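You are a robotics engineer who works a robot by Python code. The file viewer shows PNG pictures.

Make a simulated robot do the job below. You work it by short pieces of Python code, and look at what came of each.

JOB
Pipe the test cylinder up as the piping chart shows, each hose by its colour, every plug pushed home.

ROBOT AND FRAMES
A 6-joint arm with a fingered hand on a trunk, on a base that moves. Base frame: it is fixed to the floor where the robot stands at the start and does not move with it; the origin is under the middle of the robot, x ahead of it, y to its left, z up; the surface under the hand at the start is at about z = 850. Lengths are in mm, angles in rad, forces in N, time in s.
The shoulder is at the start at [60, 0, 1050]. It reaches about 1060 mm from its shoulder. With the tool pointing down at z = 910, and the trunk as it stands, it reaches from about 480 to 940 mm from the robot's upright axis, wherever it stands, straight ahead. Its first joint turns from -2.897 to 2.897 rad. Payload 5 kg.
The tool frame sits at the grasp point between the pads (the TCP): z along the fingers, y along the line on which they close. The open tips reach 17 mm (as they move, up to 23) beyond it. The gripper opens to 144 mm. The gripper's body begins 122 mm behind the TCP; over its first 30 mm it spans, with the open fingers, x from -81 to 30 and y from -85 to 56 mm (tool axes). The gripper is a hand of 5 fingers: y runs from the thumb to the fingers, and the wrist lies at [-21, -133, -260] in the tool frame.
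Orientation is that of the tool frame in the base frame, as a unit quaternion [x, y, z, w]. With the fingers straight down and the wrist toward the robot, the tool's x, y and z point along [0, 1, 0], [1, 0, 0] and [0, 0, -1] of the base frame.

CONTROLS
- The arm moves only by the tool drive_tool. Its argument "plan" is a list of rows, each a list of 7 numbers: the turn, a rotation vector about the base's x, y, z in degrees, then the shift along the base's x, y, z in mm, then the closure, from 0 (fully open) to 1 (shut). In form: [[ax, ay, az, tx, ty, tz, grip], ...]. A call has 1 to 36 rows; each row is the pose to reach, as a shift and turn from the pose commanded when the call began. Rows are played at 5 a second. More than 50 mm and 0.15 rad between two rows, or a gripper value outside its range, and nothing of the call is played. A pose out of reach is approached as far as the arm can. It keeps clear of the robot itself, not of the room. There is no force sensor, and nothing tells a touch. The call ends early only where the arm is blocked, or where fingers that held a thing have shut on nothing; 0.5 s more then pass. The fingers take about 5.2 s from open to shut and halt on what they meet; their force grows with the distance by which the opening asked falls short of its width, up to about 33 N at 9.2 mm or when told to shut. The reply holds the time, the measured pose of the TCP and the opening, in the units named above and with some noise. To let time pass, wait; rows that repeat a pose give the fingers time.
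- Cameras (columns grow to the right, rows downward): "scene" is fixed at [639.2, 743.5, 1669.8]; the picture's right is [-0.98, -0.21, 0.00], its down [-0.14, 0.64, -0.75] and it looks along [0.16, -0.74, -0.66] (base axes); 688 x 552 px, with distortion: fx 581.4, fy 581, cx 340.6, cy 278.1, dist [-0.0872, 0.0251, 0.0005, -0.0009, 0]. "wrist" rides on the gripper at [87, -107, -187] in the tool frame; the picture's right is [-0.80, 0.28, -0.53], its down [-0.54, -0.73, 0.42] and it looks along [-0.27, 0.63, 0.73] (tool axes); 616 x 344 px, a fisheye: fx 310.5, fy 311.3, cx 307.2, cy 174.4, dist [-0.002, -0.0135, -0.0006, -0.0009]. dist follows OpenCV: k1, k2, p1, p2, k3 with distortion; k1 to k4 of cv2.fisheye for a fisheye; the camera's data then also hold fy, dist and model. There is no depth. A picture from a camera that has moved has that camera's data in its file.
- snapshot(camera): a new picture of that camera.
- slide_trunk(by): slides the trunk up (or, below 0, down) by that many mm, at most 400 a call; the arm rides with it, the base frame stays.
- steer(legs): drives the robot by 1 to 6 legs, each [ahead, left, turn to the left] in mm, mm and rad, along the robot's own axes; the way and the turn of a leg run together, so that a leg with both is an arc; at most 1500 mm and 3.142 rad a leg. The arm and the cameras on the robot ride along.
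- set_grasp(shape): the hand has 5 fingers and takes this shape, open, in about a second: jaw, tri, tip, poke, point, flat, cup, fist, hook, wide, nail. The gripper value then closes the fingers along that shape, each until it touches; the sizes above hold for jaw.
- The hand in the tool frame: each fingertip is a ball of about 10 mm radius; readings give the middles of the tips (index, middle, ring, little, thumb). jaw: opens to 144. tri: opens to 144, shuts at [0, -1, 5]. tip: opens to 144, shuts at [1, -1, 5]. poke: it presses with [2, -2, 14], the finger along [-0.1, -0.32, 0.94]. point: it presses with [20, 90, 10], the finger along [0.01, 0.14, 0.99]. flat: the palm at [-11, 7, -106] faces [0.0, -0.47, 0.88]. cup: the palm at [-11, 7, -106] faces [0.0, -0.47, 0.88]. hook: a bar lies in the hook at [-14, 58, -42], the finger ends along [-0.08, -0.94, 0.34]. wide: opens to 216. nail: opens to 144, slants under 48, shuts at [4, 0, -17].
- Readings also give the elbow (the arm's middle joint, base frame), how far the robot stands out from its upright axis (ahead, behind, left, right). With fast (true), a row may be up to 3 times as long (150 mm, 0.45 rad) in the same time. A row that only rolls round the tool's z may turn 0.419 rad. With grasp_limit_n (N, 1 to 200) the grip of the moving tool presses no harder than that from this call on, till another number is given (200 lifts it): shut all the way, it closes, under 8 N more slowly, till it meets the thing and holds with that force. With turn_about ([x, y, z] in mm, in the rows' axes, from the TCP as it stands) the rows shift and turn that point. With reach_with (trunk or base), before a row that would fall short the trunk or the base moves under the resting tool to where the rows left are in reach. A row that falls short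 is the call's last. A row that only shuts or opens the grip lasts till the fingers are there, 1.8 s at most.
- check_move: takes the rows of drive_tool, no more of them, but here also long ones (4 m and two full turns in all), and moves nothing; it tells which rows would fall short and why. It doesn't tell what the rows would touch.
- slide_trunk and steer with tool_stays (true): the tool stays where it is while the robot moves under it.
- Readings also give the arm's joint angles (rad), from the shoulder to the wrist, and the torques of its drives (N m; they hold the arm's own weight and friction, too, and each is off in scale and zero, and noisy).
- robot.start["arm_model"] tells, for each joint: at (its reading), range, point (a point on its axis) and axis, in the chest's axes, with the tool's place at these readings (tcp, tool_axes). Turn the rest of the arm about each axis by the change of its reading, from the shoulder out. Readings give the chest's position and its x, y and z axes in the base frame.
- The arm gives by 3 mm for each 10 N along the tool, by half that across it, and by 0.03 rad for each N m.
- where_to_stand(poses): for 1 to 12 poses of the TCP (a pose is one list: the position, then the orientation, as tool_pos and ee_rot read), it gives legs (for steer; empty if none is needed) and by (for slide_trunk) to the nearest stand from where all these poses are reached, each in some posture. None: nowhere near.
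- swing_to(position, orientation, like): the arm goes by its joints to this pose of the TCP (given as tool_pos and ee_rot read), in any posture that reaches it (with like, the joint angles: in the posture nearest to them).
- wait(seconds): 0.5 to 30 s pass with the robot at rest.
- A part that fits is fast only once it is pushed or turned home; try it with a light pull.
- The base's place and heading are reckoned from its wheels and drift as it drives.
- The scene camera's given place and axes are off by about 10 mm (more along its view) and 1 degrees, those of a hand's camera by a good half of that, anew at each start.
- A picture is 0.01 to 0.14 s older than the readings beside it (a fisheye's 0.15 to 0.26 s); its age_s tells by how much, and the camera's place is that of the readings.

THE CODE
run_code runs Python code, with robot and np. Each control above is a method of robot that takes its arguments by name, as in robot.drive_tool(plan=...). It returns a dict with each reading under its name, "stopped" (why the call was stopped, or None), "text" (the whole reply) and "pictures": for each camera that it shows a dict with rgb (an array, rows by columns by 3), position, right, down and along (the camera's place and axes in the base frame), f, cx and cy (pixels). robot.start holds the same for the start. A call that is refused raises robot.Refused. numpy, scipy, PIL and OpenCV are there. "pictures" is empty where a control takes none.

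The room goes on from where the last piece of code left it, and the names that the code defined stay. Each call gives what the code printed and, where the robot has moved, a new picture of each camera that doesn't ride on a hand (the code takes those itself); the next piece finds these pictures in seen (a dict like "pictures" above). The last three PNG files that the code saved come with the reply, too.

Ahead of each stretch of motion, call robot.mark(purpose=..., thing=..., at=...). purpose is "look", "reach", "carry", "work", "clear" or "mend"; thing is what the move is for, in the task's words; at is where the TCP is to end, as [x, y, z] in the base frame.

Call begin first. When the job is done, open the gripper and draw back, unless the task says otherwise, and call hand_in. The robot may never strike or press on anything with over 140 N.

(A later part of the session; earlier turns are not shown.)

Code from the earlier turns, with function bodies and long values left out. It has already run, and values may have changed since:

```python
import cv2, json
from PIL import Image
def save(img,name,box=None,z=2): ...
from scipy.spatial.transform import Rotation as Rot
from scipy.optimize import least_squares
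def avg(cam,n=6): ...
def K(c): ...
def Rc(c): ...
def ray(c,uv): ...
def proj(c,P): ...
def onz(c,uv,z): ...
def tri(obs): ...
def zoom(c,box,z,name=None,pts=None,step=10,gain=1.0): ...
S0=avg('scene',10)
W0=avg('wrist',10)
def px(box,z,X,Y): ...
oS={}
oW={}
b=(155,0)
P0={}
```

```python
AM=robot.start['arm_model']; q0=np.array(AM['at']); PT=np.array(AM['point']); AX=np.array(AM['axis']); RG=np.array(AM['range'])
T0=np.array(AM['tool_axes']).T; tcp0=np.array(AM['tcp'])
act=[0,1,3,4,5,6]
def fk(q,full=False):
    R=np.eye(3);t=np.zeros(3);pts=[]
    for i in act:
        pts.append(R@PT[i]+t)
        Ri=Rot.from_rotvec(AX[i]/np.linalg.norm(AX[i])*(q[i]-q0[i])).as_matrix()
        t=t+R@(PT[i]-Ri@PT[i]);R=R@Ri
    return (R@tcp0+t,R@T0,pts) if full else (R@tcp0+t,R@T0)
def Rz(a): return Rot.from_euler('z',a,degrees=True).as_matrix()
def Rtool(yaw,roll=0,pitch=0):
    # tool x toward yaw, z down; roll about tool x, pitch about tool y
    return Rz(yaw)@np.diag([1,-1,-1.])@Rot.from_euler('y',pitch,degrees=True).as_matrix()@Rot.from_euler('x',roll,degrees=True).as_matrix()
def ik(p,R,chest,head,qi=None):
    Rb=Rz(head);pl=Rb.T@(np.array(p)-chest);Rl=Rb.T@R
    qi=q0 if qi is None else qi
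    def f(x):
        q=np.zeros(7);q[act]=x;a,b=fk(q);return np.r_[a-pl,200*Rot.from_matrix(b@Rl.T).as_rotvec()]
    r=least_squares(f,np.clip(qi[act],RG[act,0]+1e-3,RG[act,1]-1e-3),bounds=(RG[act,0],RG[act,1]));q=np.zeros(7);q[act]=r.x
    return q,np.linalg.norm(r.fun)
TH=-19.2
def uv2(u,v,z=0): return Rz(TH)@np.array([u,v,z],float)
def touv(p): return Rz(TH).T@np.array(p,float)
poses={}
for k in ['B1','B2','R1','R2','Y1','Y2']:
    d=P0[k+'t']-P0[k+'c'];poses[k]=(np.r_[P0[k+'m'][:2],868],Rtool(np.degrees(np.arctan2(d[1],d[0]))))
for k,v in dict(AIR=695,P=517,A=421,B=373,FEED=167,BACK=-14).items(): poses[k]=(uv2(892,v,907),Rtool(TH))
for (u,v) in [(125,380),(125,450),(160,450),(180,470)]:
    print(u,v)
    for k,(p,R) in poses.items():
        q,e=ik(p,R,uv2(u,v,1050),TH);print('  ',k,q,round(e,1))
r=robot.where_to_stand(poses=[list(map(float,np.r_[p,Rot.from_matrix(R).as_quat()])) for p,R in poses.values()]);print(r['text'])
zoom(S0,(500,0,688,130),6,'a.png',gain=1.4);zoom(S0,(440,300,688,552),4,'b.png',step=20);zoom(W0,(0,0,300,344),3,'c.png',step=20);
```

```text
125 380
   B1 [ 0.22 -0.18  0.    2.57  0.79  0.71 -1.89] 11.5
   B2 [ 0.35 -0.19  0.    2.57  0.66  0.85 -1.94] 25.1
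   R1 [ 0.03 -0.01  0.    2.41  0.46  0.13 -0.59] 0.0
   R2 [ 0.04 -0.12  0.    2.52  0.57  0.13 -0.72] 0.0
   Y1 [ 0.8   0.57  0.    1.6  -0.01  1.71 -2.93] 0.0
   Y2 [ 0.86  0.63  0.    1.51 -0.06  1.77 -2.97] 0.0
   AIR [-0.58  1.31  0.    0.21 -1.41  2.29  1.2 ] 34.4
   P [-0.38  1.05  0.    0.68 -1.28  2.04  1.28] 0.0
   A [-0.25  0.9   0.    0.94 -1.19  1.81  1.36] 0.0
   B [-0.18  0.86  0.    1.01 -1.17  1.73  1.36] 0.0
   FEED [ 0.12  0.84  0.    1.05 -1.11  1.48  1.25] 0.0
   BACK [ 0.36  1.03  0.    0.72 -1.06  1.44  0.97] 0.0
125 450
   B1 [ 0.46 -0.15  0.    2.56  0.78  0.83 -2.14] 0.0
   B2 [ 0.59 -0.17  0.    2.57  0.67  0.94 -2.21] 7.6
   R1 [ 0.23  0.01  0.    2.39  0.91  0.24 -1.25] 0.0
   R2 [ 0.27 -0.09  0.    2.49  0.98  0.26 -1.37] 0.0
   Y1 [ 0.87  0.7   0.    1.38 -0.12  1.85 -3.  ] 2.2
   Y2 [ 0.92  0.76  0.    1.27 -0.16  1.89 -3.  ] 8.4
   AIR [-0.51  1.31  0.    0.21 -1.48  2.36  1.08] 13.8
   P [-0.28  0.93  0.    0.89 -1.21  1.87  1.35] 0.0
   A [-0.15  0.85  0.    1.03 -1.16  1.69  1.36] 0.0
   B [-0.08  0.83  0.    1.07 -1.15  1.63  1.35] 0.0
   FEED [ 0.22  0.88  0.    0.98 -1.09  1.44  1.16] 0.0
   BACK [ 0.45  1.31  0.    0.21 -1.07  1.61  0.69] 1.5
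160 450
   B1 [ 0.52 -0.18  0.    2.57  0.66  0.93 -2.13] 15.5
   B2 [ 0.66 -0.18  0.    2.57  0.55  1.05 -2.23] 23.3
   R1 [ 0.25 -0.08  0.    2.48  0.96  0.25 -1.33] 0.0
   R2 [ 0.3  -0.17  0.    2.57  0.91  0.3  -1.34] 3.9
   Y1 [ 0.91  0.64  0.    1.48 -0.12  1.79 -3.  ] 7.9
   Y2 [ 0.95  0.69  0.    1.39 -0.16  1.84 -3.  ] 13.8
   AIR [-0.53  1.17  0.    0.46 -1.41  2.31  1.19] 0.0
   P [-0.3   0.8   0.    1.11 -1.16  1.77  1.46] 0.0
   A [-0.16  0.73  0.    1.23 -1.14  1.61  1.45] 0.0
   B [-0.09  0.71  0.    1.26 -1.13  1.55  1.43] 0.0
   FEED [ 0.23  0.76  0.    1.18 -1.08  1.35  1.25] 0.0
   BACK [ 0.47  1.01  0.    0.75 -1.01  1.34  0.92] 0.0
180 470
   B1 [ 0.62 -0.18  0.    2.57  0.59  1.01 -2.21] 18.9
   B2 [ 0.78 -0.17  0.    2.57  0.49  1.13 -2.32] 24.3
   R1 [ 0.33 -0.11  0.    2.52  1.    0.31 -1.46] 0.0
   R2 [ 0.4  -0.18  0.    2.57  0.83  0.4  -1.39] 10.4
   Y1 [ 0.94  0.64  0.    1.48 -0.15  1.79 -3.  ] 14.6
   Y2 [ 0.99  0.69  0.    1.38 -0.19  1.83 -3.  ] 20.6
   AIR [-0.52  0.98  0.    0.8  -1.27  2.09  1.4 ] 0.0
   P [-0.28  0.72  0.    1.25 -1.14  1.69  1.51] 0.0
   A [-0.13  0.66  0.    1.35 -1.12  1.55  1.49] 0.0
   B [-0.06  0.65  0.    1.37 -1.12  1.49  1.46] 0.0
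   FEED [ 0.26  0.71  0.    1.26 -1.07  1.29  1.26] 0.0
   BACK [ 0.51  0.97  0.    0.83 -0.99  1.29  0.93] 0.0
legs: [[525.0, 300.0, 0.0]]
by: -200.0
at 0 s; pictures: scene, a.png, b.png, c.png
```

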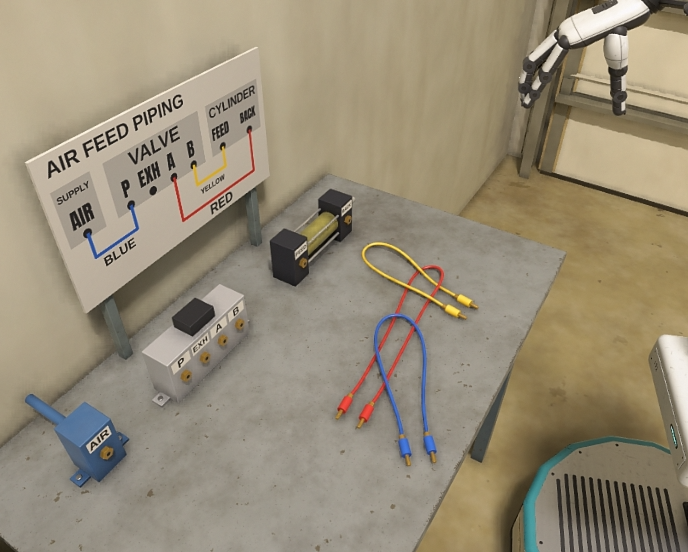

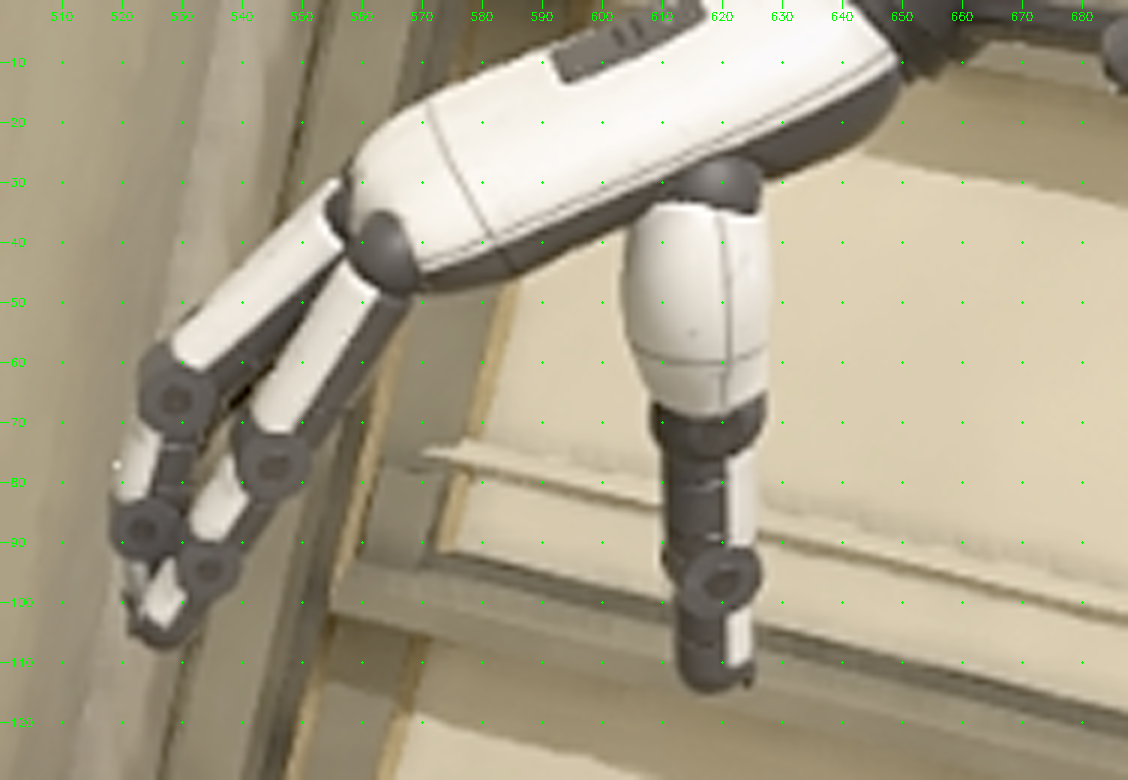

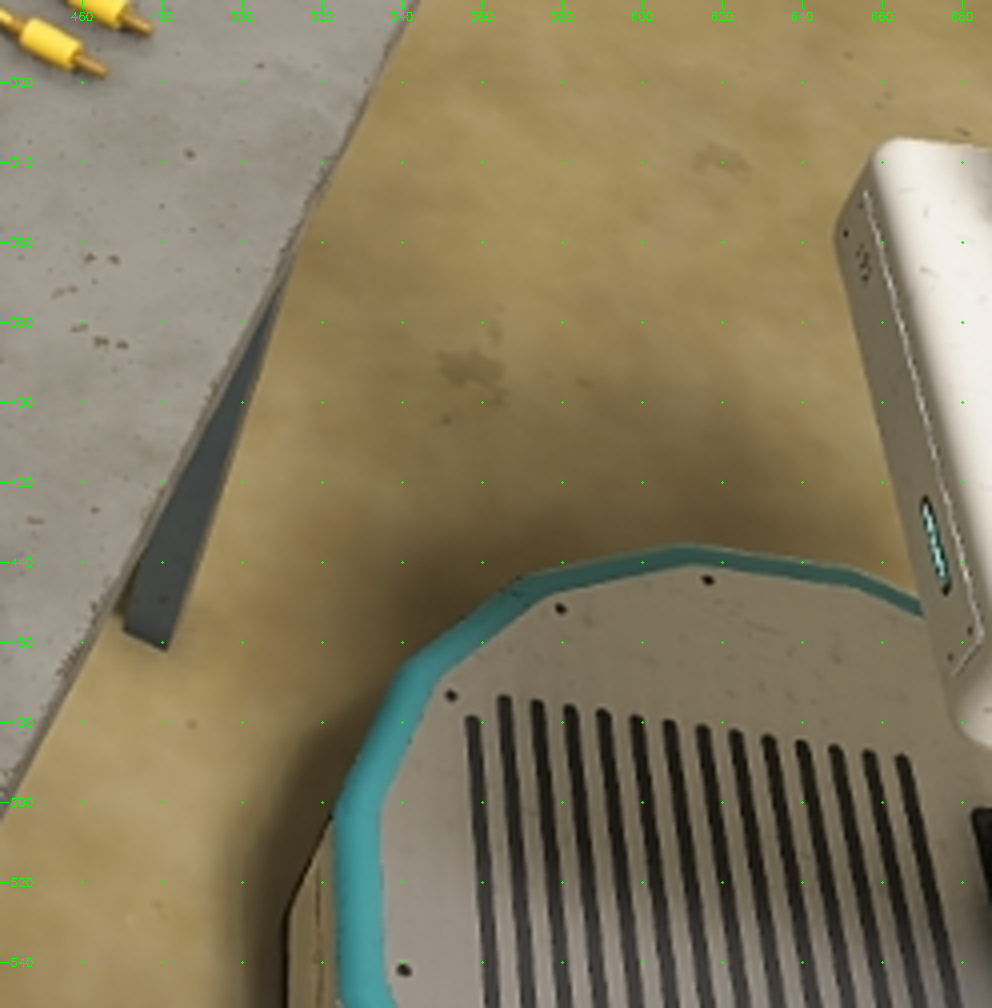

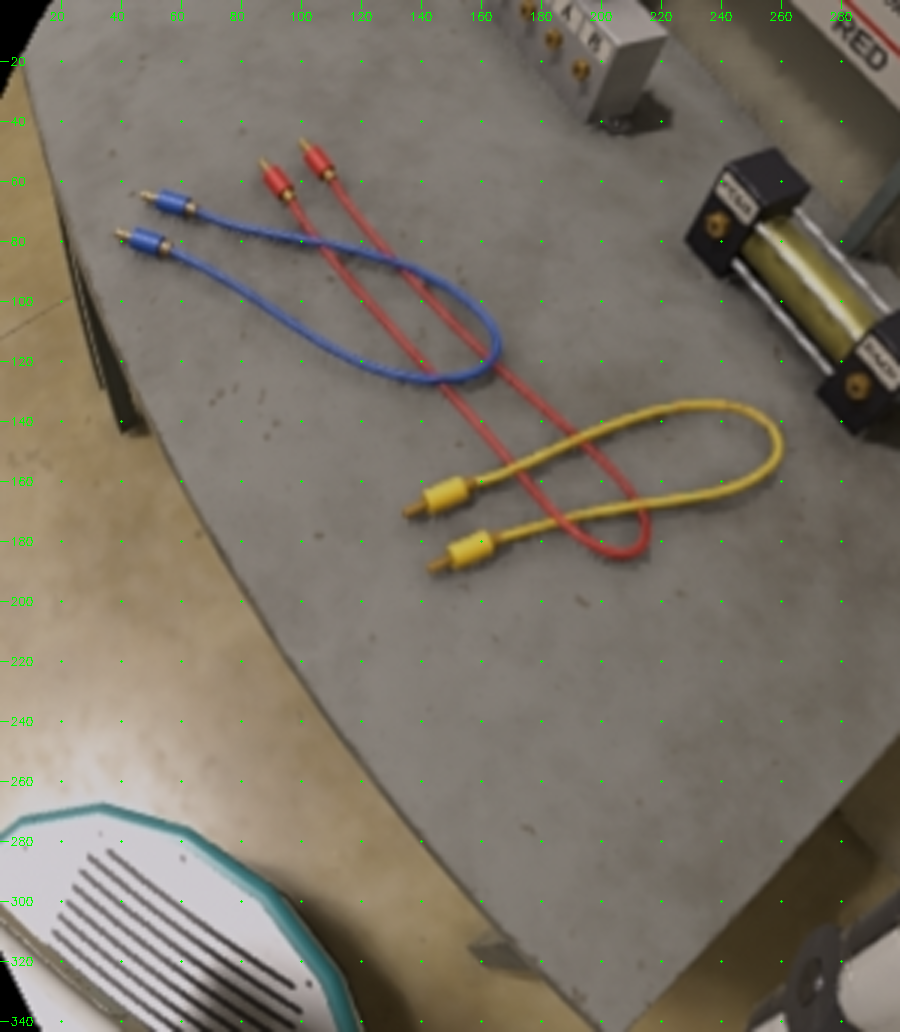

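```python
for i in range(4):
    w=robot.snapshot(camera='wrist');p=w['pictures']['wrist'];print(list(w.keys()),p['position'],p['along']*1000)
for i in range(3):
    r=robot.check_move(plan=[[0,0,0,0,0,0,0]]);print(r.keys(),r['text'])
for (u,v,ks) in [(130,560,['B1','B2','AIR','P']),(150,560,['B1','B2','AIR','P']),(170,560,['B1','B2','AIR','P']),(150,600,['B1','B2','AIR','P']),(150,250,['R1','R2','Y1','Y2','A','B','FEED','BACK']),(150,180,['R1','R2','Y1','Y2','A','B','FEED','BACK']),(150,320,['R1','R2','Y1','Y2','A','B','FEED','BACK'])]:
    print(u,v)
    for k in ks:
        p,R=poses[k];q,e=ik(p,R,uv2(u,v,1050),TH);print('  ',k,q,round(e,1))
for z in [600,700,800]: print(onz(S0,(650,358),z),onz(S0,(657,338),z),onz(S0,(685,460),z))
print('legs',touv(onz(S0,(481,462),0)),touv(onz(W0,(42,143),0)),touv(onz(W0,(160,316),0)))
print('edge',touv(onz(W0,(8,25),853)),touv(onz(W0,(86,205),853)))
```

```text
['stopped', 'text', 'taken', 'pictures'] [ 311.7 -210.  1415.8] [ 626.3 -267.  -732.4]
['stopped', 'text', 'taken', 'pictures'] [ 311.7 -210.  1415.8] [ 626.3 -267.  -732.4]
['stopped', 'text', 'taken', 'pictures'] [ 311.7 -210.  1415.8] [ 626.3 -267.  -732.4]
['stopped', 'text', 'taken', 'pictures'] [ 311.7 -210.  1415.8] [ 626.3 -267.  -732.4]
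dict_keys(['stopped', 'text', 'every row is in reach', 'fingertips at the last pose, as now bent (base frame)', 'pictures']) every row is in reach
fingertips at the last pose, as now bent (base frame): [[499.0, -288.0, 1224.0], [500.0, -313.0, 1223.0], [501.0, -336.0, 1229.0], [498.0, -358.0, 1255.0], [335.0, -297.0, 1226.0]]
dict_keys(['stopped', 'text', 'every row is in reach', 'fingertips at the last pose, as now bent (base frame)', 'pictures']) every row is in reach
fingertips at the last pose, as now bent (base frame): [[499.0, -288.0, 1224.0], [500.0, -313.0, 1223.0], [501.0, -336.0, 1229.0], [498.0, -358.0, 1255.0], [335.0, -297.0, 1226.0]]
dict_keys(['stopped', 'text', 'every row is in reach', 'fingertips at the last pose, as now bent (base frame)', 'pictures']) every row is in reach
fingertips at the last pose, as now bent (base frame): [[499.0, -288.0, 1224.0], [500.0, -313.0, 1223.0], [501.0, -336.0, 1229.0], [498.0, -358.0, 1255.0], [335.0, -297.0, 1226.0]]
130 560
   B1 [ 0.76  0.01  0.    2.39  0.61  1.02 -2.35] 0.0
   B2 [ 0.87 -0.    0.    2.4   0.55  1.09 -2.44] 0.0
   AIR [-0.37  1.02  0.    0.74 -1.27  2.01  1.31] 0.0
   P [-0.13  0.82  0.    1.08 -1.15  1.66  1.37] 0.0
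150 560
   B1 [ 0.8  -0.03  0.    2.43  0.59  1.05 -2.39] 0.0
   B2 [ 0.92 -0.04  0.    2.44  0.53  1.12 -2.48] 0.0
   AIR [-0.39  0.93  0.    0.9  -1.22  1.94  1.4 ] 0.0
   P [-0.14  0.76  0.    1.19 -1.14  1.62  1.42] 0.0
170 560
   B1 [ 0.84 -0.06  0.    2.47  0.57  1.07 -2.42] 0.0
   B2 [ 0.97 -0.07  0.    2.47  0.5   1.15 -2.51] 0.0
   AIR [-0.4   0.85  0.    1.03 -1.19  1.88  1.46] 0.0
   P [-0.14  0.69  0.    1.29 -1.13  1.58  1.47] 0.0
150 600
   B1 [ 0.87  0.05  0.    2.34  0.54  1.1  -2.44] 0.0
   B2 [ 0.99  0.05  0.    2.35  0.48  1.17 -2.52] 0.0
   AIR [-0.33  0.87  0.    1.   -1.19  1.85  1.42] 0.0
   P [-0.08  0.74  0.    1.21 -1.13  1.56  1.41] 0.0
150 250
   R1 [-0.37 -0.02  0.    2.42 -1.07  0.25  1.18] 0.0
   R2 [-0.4  -0.12  0.    2.53 -1.11  0.27  1.24] 0.0
   Y1 [ 0.65  0.32  0.    1.98  0.17  1.48 -2.81] 0.0
   Y2 [ 0.73  0.36  0.    1.93  0.12  1.53 -2.85] 0.0
   A [-0.43  0.99  0.    0.78 -1.26  2.04  1.35] 0.0
   B [-0.37  0.91  0.    0.93 -1.21  1.91  1.41] 0.0
   FEED [-0.08  0.74  0.    1.21 -1.13  1.56  1.41] 0.0
   BACK [ 0.2   0.78  0.    1.15 -1.09  1.38  1.25] 0.0
150 180
   R1 [-0.54  0.06  0.    2.33 -1.15  0.38  1.34] 0.0
   R2 [-0.59 -0.03  0.    2.43 -1.2   0.4   1.41] 0.0
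   Y1 [ 0.52  0.23  0.    2.11  0.27  1.37 -2.71] 0.0
   Y2 [ 0.61  0.26  0.    2.07  0.22  1.42 -2.77] 0.0
   A [-0.52  1.31  0.    0.21 -1.56  2.48  0.99] 0.2
   B [-0.46  1.05  0.    0.68 -1.3   2.11  1.31] 0.0
   FEED [-0.18  0.77  0.    1.16 -1.15  1.66  1.43] 0.0
   BACK [ 0.09  0.74  0.    1.21 -1.11  1.44  1.33] 0.0
150 320
   R1 [-0.16 -0.07  0.    2.47 -0.61  0.13  0.62] 0.0
   R2 [-0.17 -0.17  0.    2.57 -0.54  0.15  0.55] 3.2
   Y1 [ 0.75  0.43  0.    1.83  0.06  1.59 -2.89] 0.0
   Y2 [ 0.82  0.47  0.    1.75  0.02  1.64 -2.94] 0.0
   A [-0.34  0.88  0.    0.98 -1.19  1.86  1.42] 0.0
   B [-0.27  0.82  0.    1.08 -1.17  1.77  1.44] 0.0
   FEED [ 0.03  0.74  0.    1.22 -1.12  1.48  1.36] 0.0
   BACK [ 0.3   0.84  0.    1.05 -1.07  1.35  1.15] 0.0
[  89.25 -325.25  600.  ] [  58.73 -400.67  600.  ] [ 63.16 -38.6  600.  ]
[ 140.66 -225.35  700.  ] [ 112.99 -293.72  700.  ] [117.    34.51 700.  ]
[ 192.07 -125.45  800.  ] [ 167.25 -186.77  800.  ] [170.85 107.62 800.  ]
legs [ 499.2  -184.92    0.  ] [502.64 810.66   0.  ] [ 487.8  -185.62    0.  ]
edge [443.67 676.95 853.  ] [433.34 102.26 853.  ]
at 0 s; pictures: scene
```

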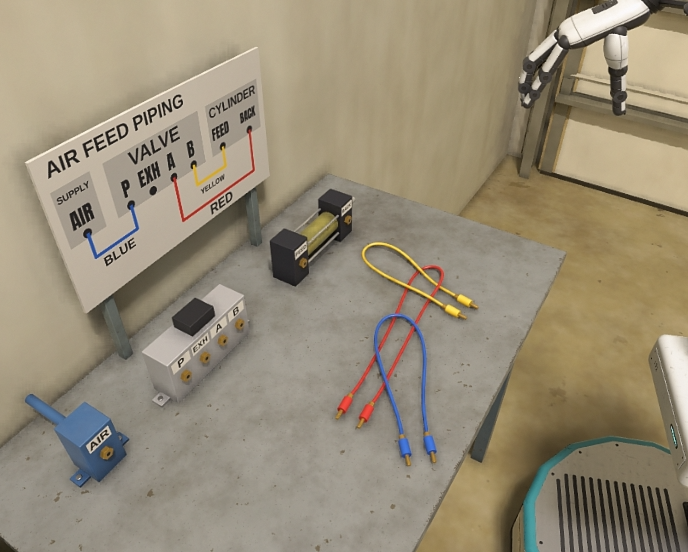

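```python
LOG=[]
def show(r):
    LOG.append(r)
    for k in ['stopped','time','tool_pos','ee_rot','grip_width','fingertips','joint angles','joint torques','robot x, y, heading','chest position']: print(k,r.get(k))
def leg_to(cur,tgt,head):
    th=np.radians(head)-cur[2];d=np.r_[tgt[0]-cur[0],tgt[1]-cur[1],0]
    l=Rz(-np.degrees(cur[2]+th/2))@d/np.sinc(th/2/np.pi);return [float(l[0]),float(l[1]),float(th)]
st=uv2(150,560);leg=leg_to(robot.start['robot x, y, heading'],st,TH);print(leg)
robot.mark(purpose='reach',thing='blue hose plug',at=[float(x) for x in uv2(150+418,560-297,1228)])
r=robot.steer(legs=[leg]);show(r)
r=robot.set_grasp(shape='tri');show(r)
S1=avg('scene',8);W1=avg('wrist',8);r1=r
save(W1['rgb'],'w.png',z=2)
```

```text
[245.0536374888498, 530.0093583721656, -0.33810321638291124]
stopped None
time 3.4
tool_pos [621.9, 42.9, 1228.0]
ee_rot [0.814, 0.58, 0.0, 0.0]
grip_width 143.8
fingertips [[8.6, 81.0, 5.4], [-16.4, 81.6, 7.0], [-40.2, 82.5, 0.0], [-61.0, 80.2, -26.1], [0.6, -83.1, 3.6]]
joint angles [0.956, -0.148, 0.0, 1.609, 0.075, 1.56, -1.457]
joint torques [-0.36, -12.83, -0.06, -20.12, 2.81, -0.22, -0.27]
robot x, y, heading [321.5, 458.3, -0.33]
chest position [323.6, 460.8, 1050.8]
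stopped None
time 4.3
tool_pos [622.1, 43.3, 1228.3]
ee_rot [0.814, 0.58, 0.0, 0.0]
grip_width 142.1
fingertips [[11.9, 81.3, 5.2], [-13.5, 81.9, 5.7], [-35.3, -11.3, -72.0], [-52.0, -13.1, -79.1], [0.6, -83.1, 3.6]]
joint angles [0.956, -0.148, 0.0, 1.611, 0.075, 1.559, -1.457]
joint torques [-0.37, -12.99, 0.33, -18.97, 2.7, -0.34, -0.23]
robot x, y, heading [321.5, 458.3, -0.33]
chest position [323.7, 461.0, 1050.8]
at 4 s; pictures: scene, w.png
```

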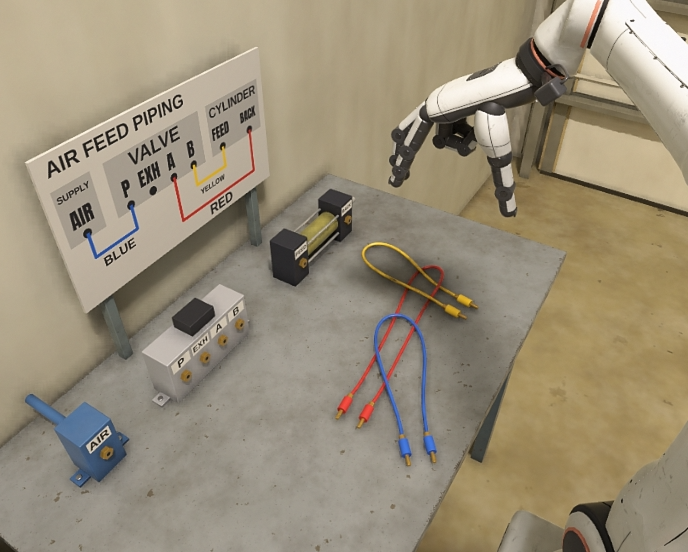

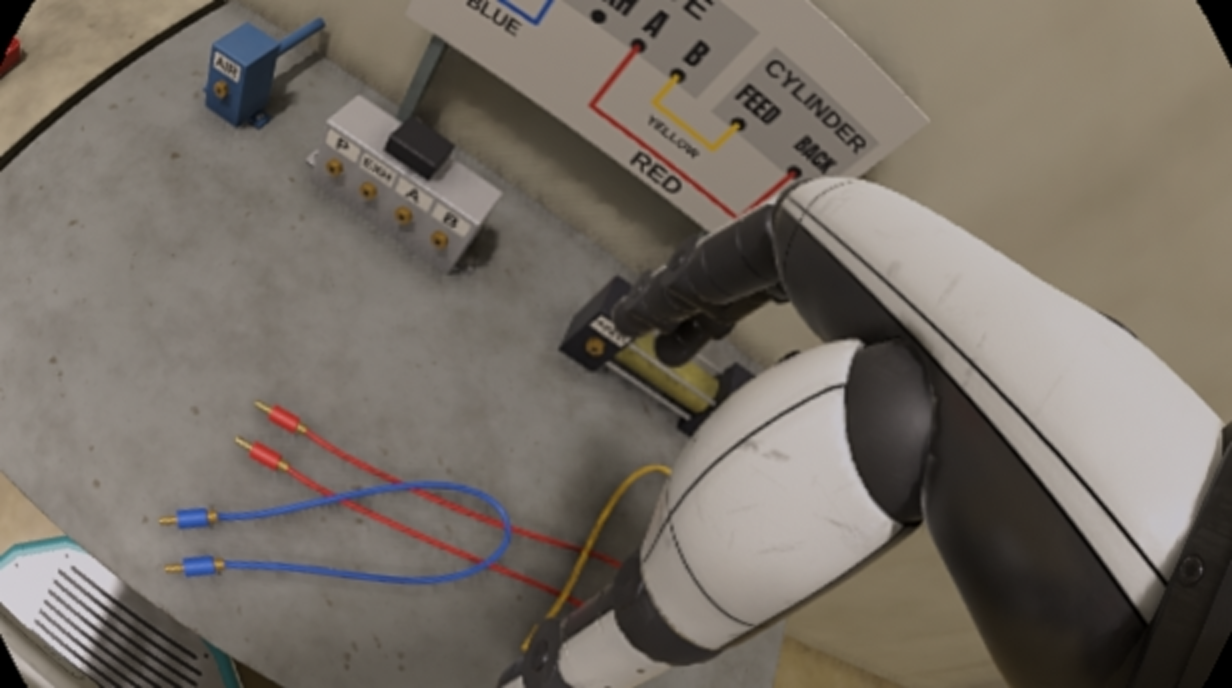

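```python
def pose_of(r): return np.array(r['tool_pos']),Rot.from_quat(r['ee_rot']).as_matrix()
for r_,W in [(robot.start,W0),(r1,W1)]:
    p,R=pose_of(r_);print(R.T@(W['position']-p));print(R.T@Rc(W)*100)
p,R=pose_of(r1);ft=np.array(r1['fingertips'])@R.T+p
zoom(S1,(375,100,535,230),7,'a.png',pts=proj(S1,ft),gain=1.4)
zoom(W1,(90,5,260,145),7,'b.png',gain=1.2);zoom(W1,(70,190,180,300),9,'c.png');
```

```text
[  87.03 -105.77 -187.47]
[[-79.8  -54.08 -26.6 ]
 [ 28.27 -72.56  62.73]
 [-53.24  42.54  73.19]]
[  87.6  -107.18 -188.2 ]
[[-79.69 -54.19 -26.7 ]
 [ 28.35 -72.56  62.7 ]
 [-53.35  42.39  73.18]]
at 4 s; pictures: a.png, b.png, c.png
```

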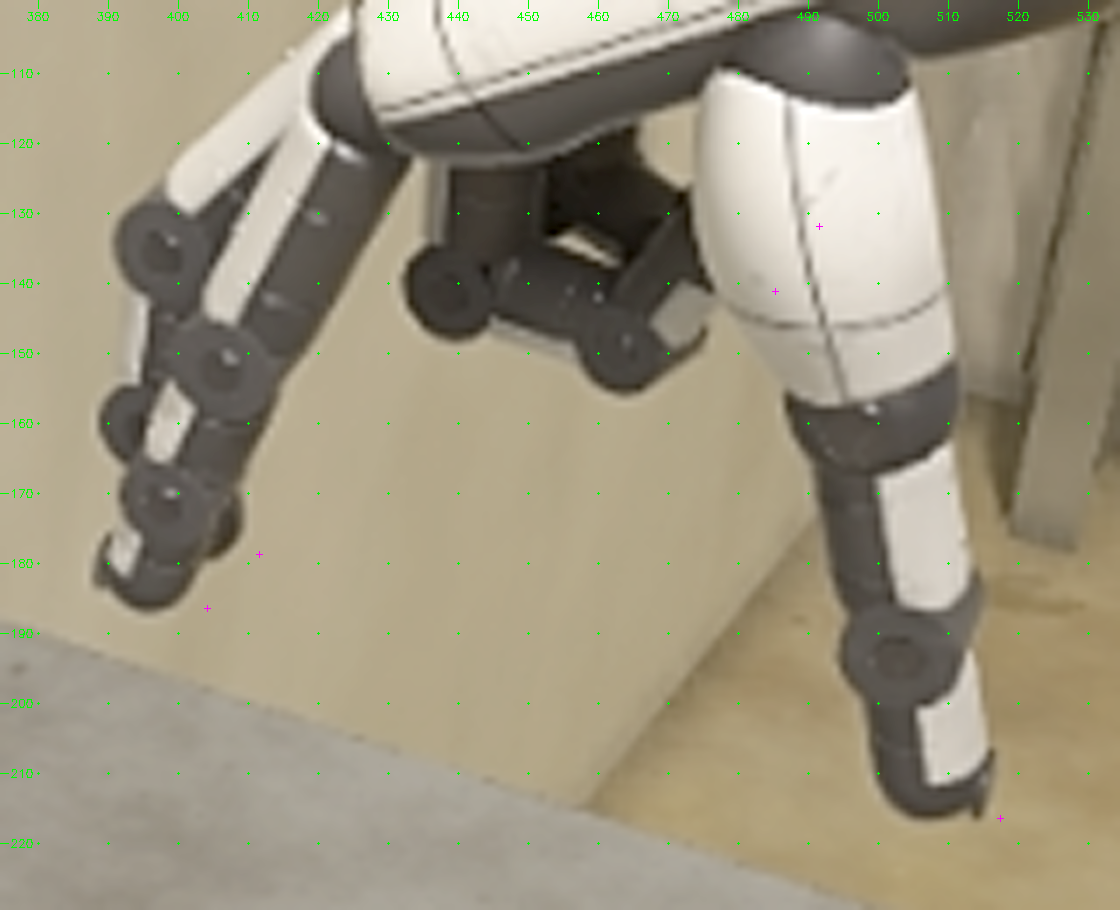

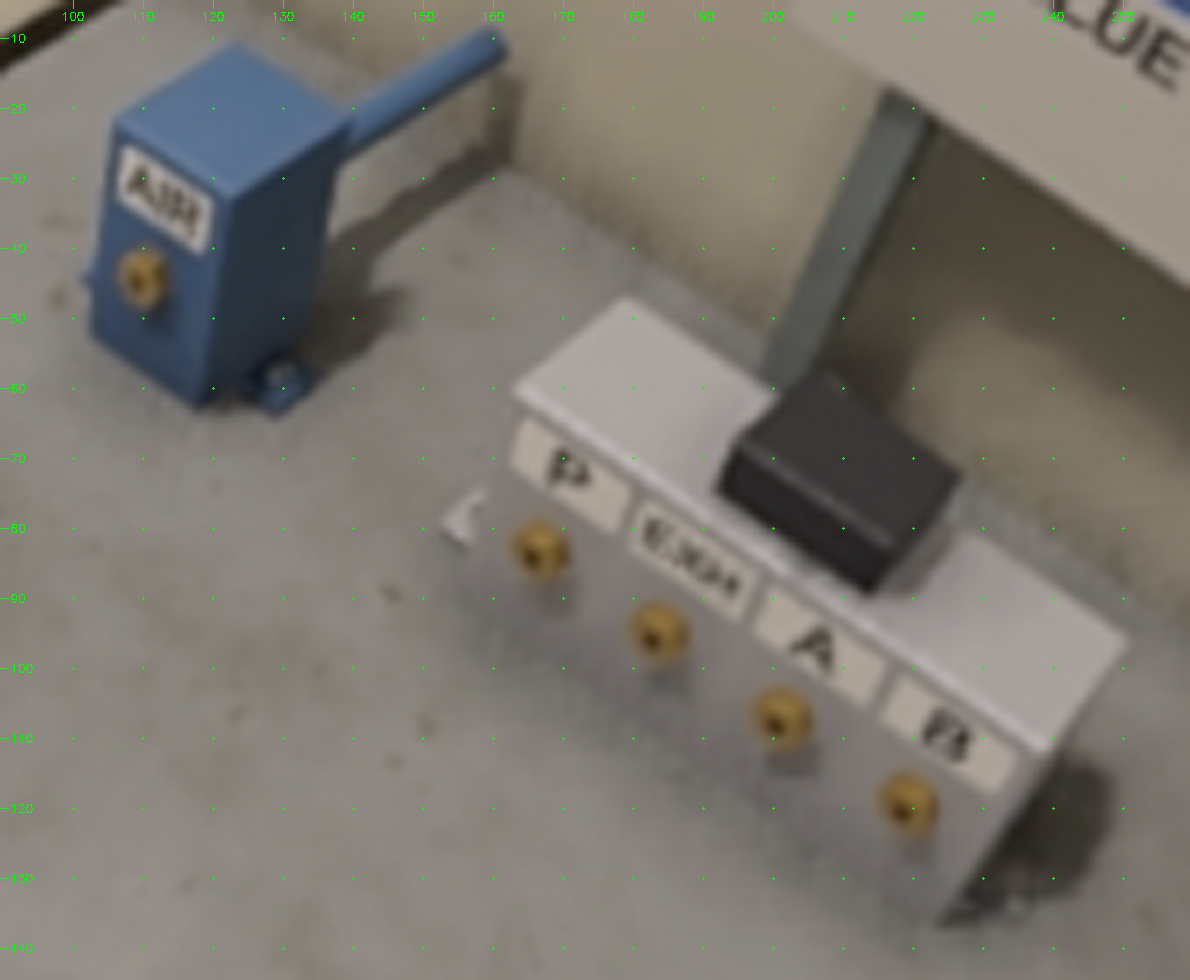

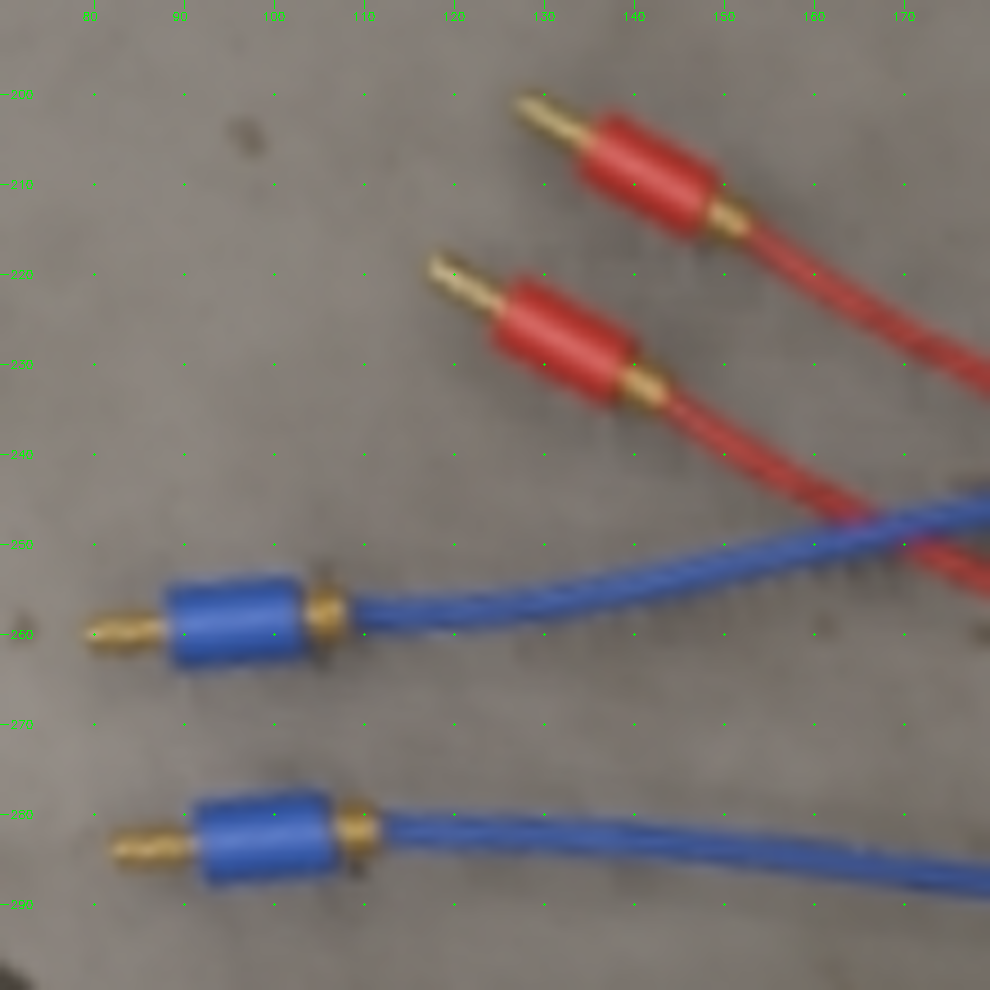

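```python
oW1={}
b=(70,190)
oW1['B1t']=px(b,9,85,636);oW1['B1c']=px(b,9,326,614);oW1['B1m']=px(b,9,237,623)
oW1['B2t']=px(b,9,112,851);oW1['B2c']=px(b,9,357,829);oW1['B2m']=px(b,9,267,838)
oW1['R1t']=px(b,9,517,101);oW1['R1c']=px(b,9,729,219);oW1['R1m']=px(b,9,651,176)
oW1['R2t']=px(b,9,430,265);oW1['R2c']=px(b,9,645,387);oW1['R2m']=px(b,9,566,342)
b=(90,5)
oW1['AIR']=px(b,7,136,279);oW1['P']=px(b,7,534,554);oW1['EXH']=px(b,7,652,637);oW1['A']=px(b,7,776,722);oW1['B']=px(b,7,902,810)
for k in oW1:
    if k[-1] in 'tcm': print(k,onz(W1,oW1[k],860),tri([(W0,oW[k]),(W1,oW1[k])]))
    elif k in oW: print(k,tri([(W0,oW[k]),(W1,oW1[k])]))
print(W0['position'],W1['position'])
from scipy.interpolate import PchipInterpolator
CMD=dict(p=np.array([622.0,43.1,1228.3]),R=Rtool(2*np.degrees(np.arctan2(.580,.8145))),g=0.)
def path(wps,speed=180,rspeed=50,nmin=2,ease=True):
    # wps: list of (pos,R,grip); smooth path from the commanded pose
    P=[CMD['p']]+[np.array(w[0],float) for w in wps];Rs=[CMD['R']]+[w[1] for w in wps];G=[CMD['g']]+[w[2] for w in wps]
    dR=[Rot.from_matrix(Rs[i+1]@Rs[i].T).as_rotvec() for i in range(len(wps))]
    dt=[max(np.linalg.norm(P[i+1]-P[i])/speed,np.degrees(np.linalg.norm(dR[i]))/rspeed,abs(G[i+1]-G[i])*4.6,0.02) for i in range(len(wps))]
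    t=np.r_[0,np.cumsum(dt)];n=int(min(36,max(nmin,np.ceil(t[-1]*5*1.15))))
    s=np.arange(1,n+1)/n
    if ease: s=0.5*s+0.5*(3*s*s-2*s**3)
    f=PchipInterpolator(t,np.array(P));out=[]
    for x in s*t[-1]:
        i=min(np.searchsorted(t,x,side='right')-1,len(wps)-1);a=(x-t[i])/dt[i]
        out.append((f(x),Rot.from_rotvec(dR[i]*a).as_matrix()@Rs[i],G[i]+a*(G[i+1]-G[i])))
    return out
def rows(ps): return [[float(x) for x in np.r_[Rot.from_matrix(R@CMD['R'].T).as_rotvec(degrees=True),p-CMD['p'],np.clip(g,0,1)]] for p,R,g in ps]
def play(ps,quiet=False,**kw):
    r=robot.drive_tool(plan=rows(ps),**kw)
    CMD.update(p=np.array(ps[-1][0]),R=ps[-1][1],g=ps[-1][2]);r['cmd']=dict(CMD)
    if quiet: LOG.append(r)
    else: show(r);print('cmd',CMD['p'])
    if r['stopped']: print('STOPPED',r['text'])
    return r
def gw(w): return 1-w/144.
m=onz(W1,oW1['B1m'],860);d=onz(W1,oW1['B1t'],860)-onz(W1,oW1['B1c'],860);yaw=np.degrees(np.arctan2(d[1],d[0]));print(m,yaw)
ps=path([(np.r_[m[:2],925],Rtool(yaw),gw(29))]);print(len(ps),robot.check_move(plan=rows(ps))['text'])
```

```text
B1t [626.49 259.43 860.  ] (array([626.17, 260.41, 857.06]), [array([ 0.3, -0.1]), array([-0.3,  0.3])])
B1c [644.03 212.33 860.  ] (array([643.28, 213.08, 858.55]), [array([ 0.4, -0.1]), array([-0.5,  0.5])])
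B1m [637.51 229.59 860.  ] (array([637.59, 230.13, 857.32]), [array([ 0.1, -0. ]), array([-0.2,  0.2])])
B2t [588.2 246.1 860. ] (array([587.86, 246.9 , 857.02]), [array([ 0.2, -0. ]), array([-0.3,  0.2])])
B2c [605.22 198.72 860.  ] (array([604.17, 199.57, 858.53]), [array([ 0.5, -0.2]), array([-0.5,  0.6])])
B2m [598.95 215.99 860.  ] (array([598.26, 216.67, 858.4 ]), [array([ 0.4, -0.1]), array([-0.4,  0.4])])
R1t [755.89 197.82 860.  ] (array([757.08, 198.06, 856.7 ]), [array([-0.,  0.]), array([-0.,  0.])])
R1c [743.94 148.38 860.  ] (array([742.88, 148.98, 860.01]), [array([ 0.4, -0.2]), array([-0.4,  0.4])])
R1m [748.36 166.41 860.  ] (array([748.1 , 166.78, 858.91]), [array([ 0.3, -0.1]), array([-0.3,  0.3])])
R2t [717.37 207.02 860.  ] (array([718.08, 207.49, 856.59]), [array([ 0.1, -0. ]), array([-0.1,  0.1])])
R2c [705.03 158.13 860.  ] (array([704.14, 158.71, 859.65]), [array([ 0.4, -0.2]), array([-0.4,  0.4])])
R2m [709.72 175.94 860.  ] (array([709.64, 176.39, 857.92]), [array([ 0.3, -0.1]), array([-0.3,  0.3])])
EXH (array([1006.65,  152.25,  892.71]), [array([-0.1,  0.1]), array([ 0.1, -0.1])])
A (array([989.77, 106.51, 893.33]), [array([-0.,  0.]), array([ 0., -0.])])
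B (array([973.  ,  60.88, 893.23]), [array([ 0., -0.]), array([-0.,  0.])])
[ 311.7 -210.  1415.8] [ 549.4  161.1 1416.5]
[637.51 229.59 860.  ] 110.42786364904688
22 every row is in reach
fingertips at the last pose, as now bent (base frame): [[710.0, 271.0, 921.0], [719.0, 247.0, 920.0], [640.0, 194.0, 998.0], [644.0, 178.0, 1006.0], [560.0, 202.0, 923.0]]
at 4 s; pictures: scene
```

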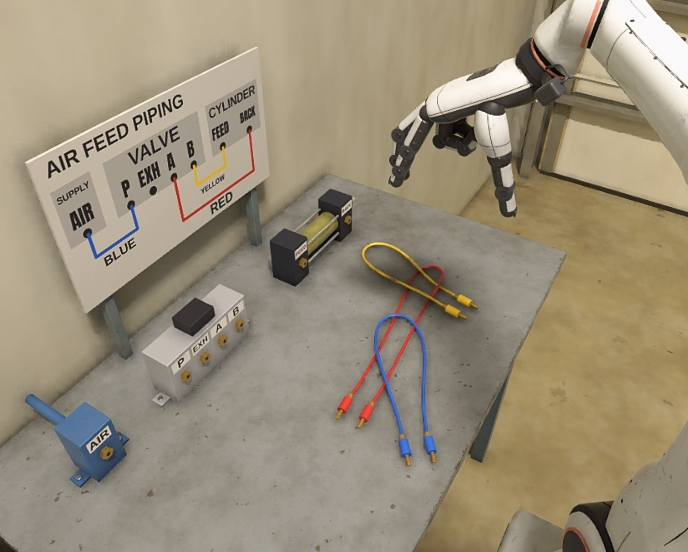

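```python
V=[dict(W=W0,S=S0,r=robot.start,st=0),dict(W=W1,S=S1,r=r1,st=1)];STAND=1
import time
def look(r,n=6):
    time.sleep(0.3)
    S=avg('scene',n);W=avg('wrist',n);V.append(dict(W=W,S=S,r=r,st=STAND));print('view',len(V)-1);return S,W
robot.mark(purpose='reach',thing='blue hose plug',at=[float(m[0]),float(m[1]),867.])
r=play(ps[:11]);S,W=look(r);save(W['rgb'],'w1.png')
r=play(ps[11:]);S,W=look(r);save(W['rgb'],'w.png')
```

```text
stopped None
time 7.0
tool_pos [629.7, 137.0, 1077.3]
ee_rot [0.702, 0.712, -0.001, 0.001]
grip_width 83.0
fingertips [[12.1, 51.8, 6.1], [-12.1, 51.9, 5.5], [-34.9, -9.8, -79.8], [-51.5, -11.8, -89.0], [0.4, -50.5, 5.2]]
joint angles [0.897, -0.278, 0.0, 2.096, 0.271, 1.388, -1.857]
joint torques [-0.36, -9.45, -0.24, -18.66, 2.82, 0.76, -0.24]
robot x, y, heading [321.5, 458.3, -0.33]
chest position [323.7, 461.3, 1050.8]
cmd [ 629.76  136.34 1076.65]
view 2
stopped None
time 9.7
tool_pos [637.8, 230.8, 924.9]
ee_rot [0.569, 0.822, -0.001, -0.001]
grip_width 26.1
fingertips [[12.9, 23.0, 6.1], [-13.3, 23.4, 4.9], [-34.9, -9.7, -79.0], [-52.5, -11.4, -89.4], [-0.1, -23.7, 3.8]]
joint angles [0.773, -0.218, 0.0, 2.443, 0.466, 1.176, -2.255]
joint torques [0.34, -9.76, 0.23, -16.23, 2.4, 1.68, -0.25]
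robot x, y, heading [321.5, 458.3, -0.33]
chest position [324.0, 462.6, 1049.7]
cmd [637.51 229.59 925.  ]
view 3
at 10 s; pictures: scene, w1.png, w.png
```

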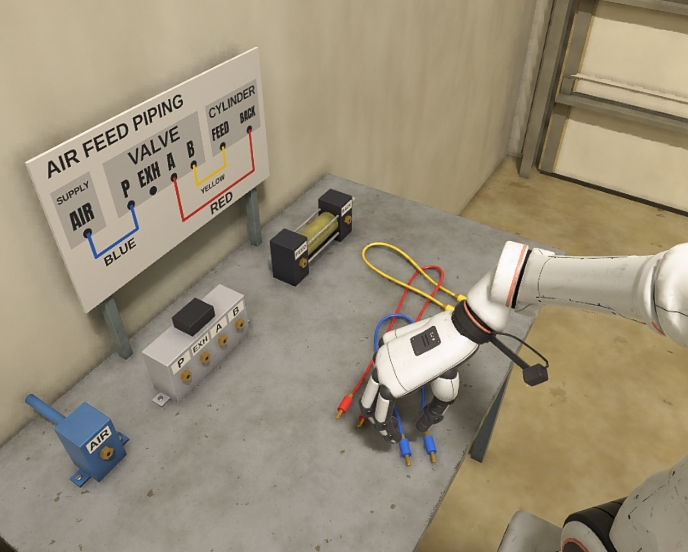

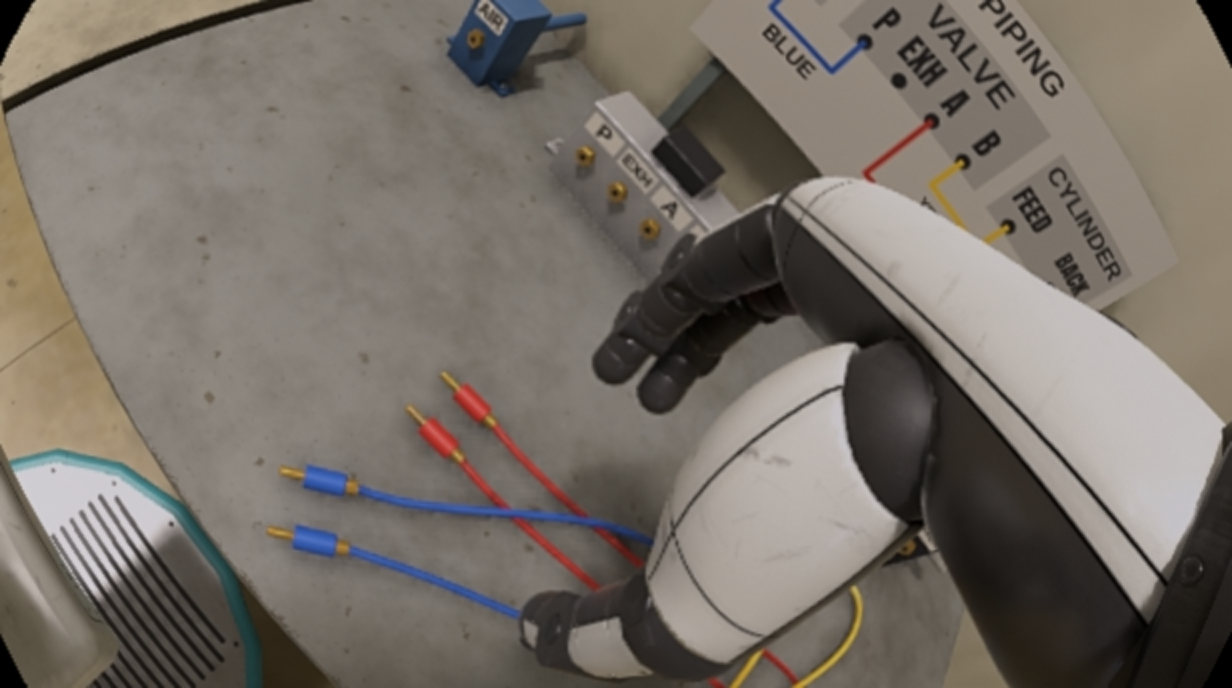

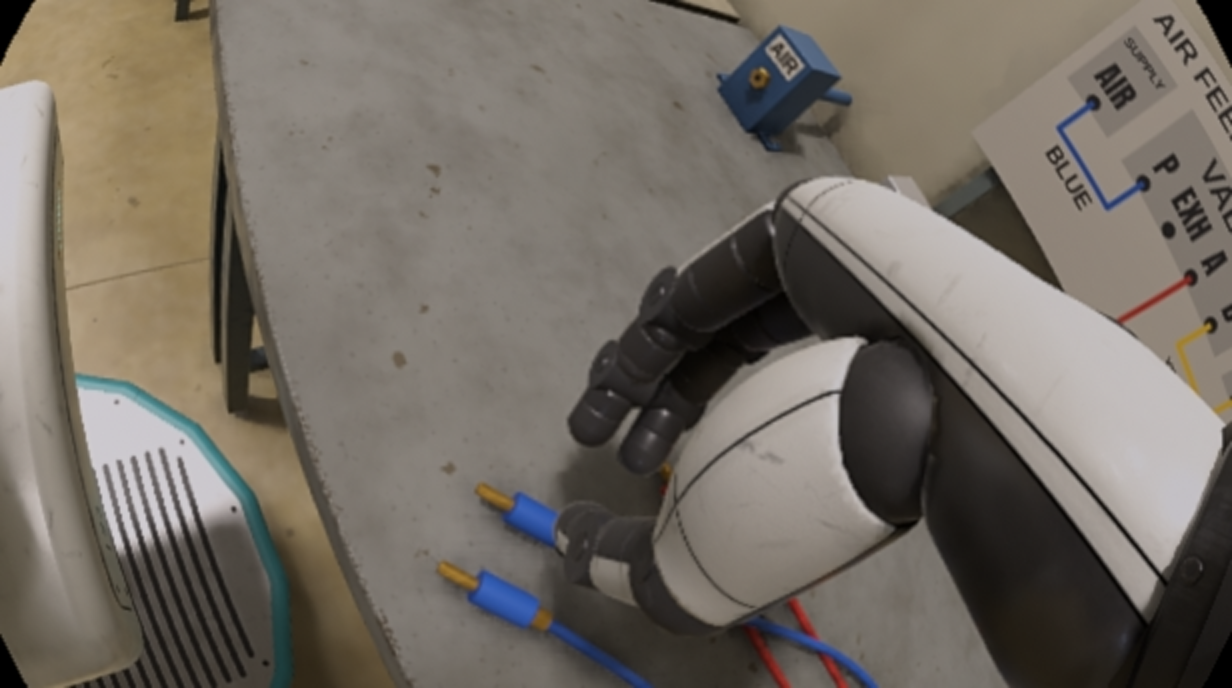

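```python
ims=[]
for i in [1,2,3]:
    v=V[i];p,R=pose_of(v['r']);print(R.T@(v['W']['position']-p),Rot.from_matrix(R.T@Rc(v['W'])).as_rotvec(degrees=True))
    ft=np.array(v['r']['fingertips'])[[0,1,4]]@R.T+p;uv=proj(v['W'],ft);c=uv[:2].mean(0).astype(int);print(c-[35,35])
    ims.append(zoom(v['W'],(c[0]-35,c[1]-35,c[0]+35,c[1]+35),7,pts=uv,gain=1.6))
Image.fromarray(np.hstack(ims)).save('a.png')
def rect(c,z=850,res=1.0,box=(430,-250,1130,880)):
    U,Vv=np.meshgrid(np.arange(box[0],box[2],res),np.arange(box[1],box[3],res),indexing='ij')
    P=np.c_[U.ravel(),Vv.ravel(),np.full(U.size,z)]@Rz(TH).T
    uv=proj(c,P).astype(np.float32).reshape(U.shape+(2,))
    return cv2.remap(c['rgb'],uv[...,0],uv[...,1],cv2.INTER_CUBIC),uv
A=[rect(c)[0][::-1,::-1] for c in [S0,V[1]['W'],V[2]['W'],V[3]['W']]]
save(np.vstack([np.hstack(A[:2]),np.hstack(A[2:])]),'b.png',z=0.75)
ims=[]
for i in [2,3]:
    v=V[i];p,R=pose_of(v['r'])
    ft=np.array(v['r']['fingertips'])[[0,1,4]]@R.T+p;uv=proj(v['S'],ft);c=(uv[[0,2]].mean(0)-[8,5]).astype(int);print(c-[50,35])
    ims.append(zoom(v['S'],(c[0]-50,c[1]-35,c[0]+50,c[1]+25),9,pts=uv,gain=1.6))
Image.fromarray(np.vstack(ims)).save('c.png')
```

```text
[  87.6  -107.18 -188.2 ] [-35.    45.94 142.28]
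[294 131]
[  86.4  -107.68 -187.54] [-35.02  45.9  142.2 ]
[284 154]
[  88.04 -107.61 -186.96] [-35.03  45.93 142.3 ]
[277 182]
[378 284]
[357 398]
at 10 s; pictures: a.png, b.png, c.png
```

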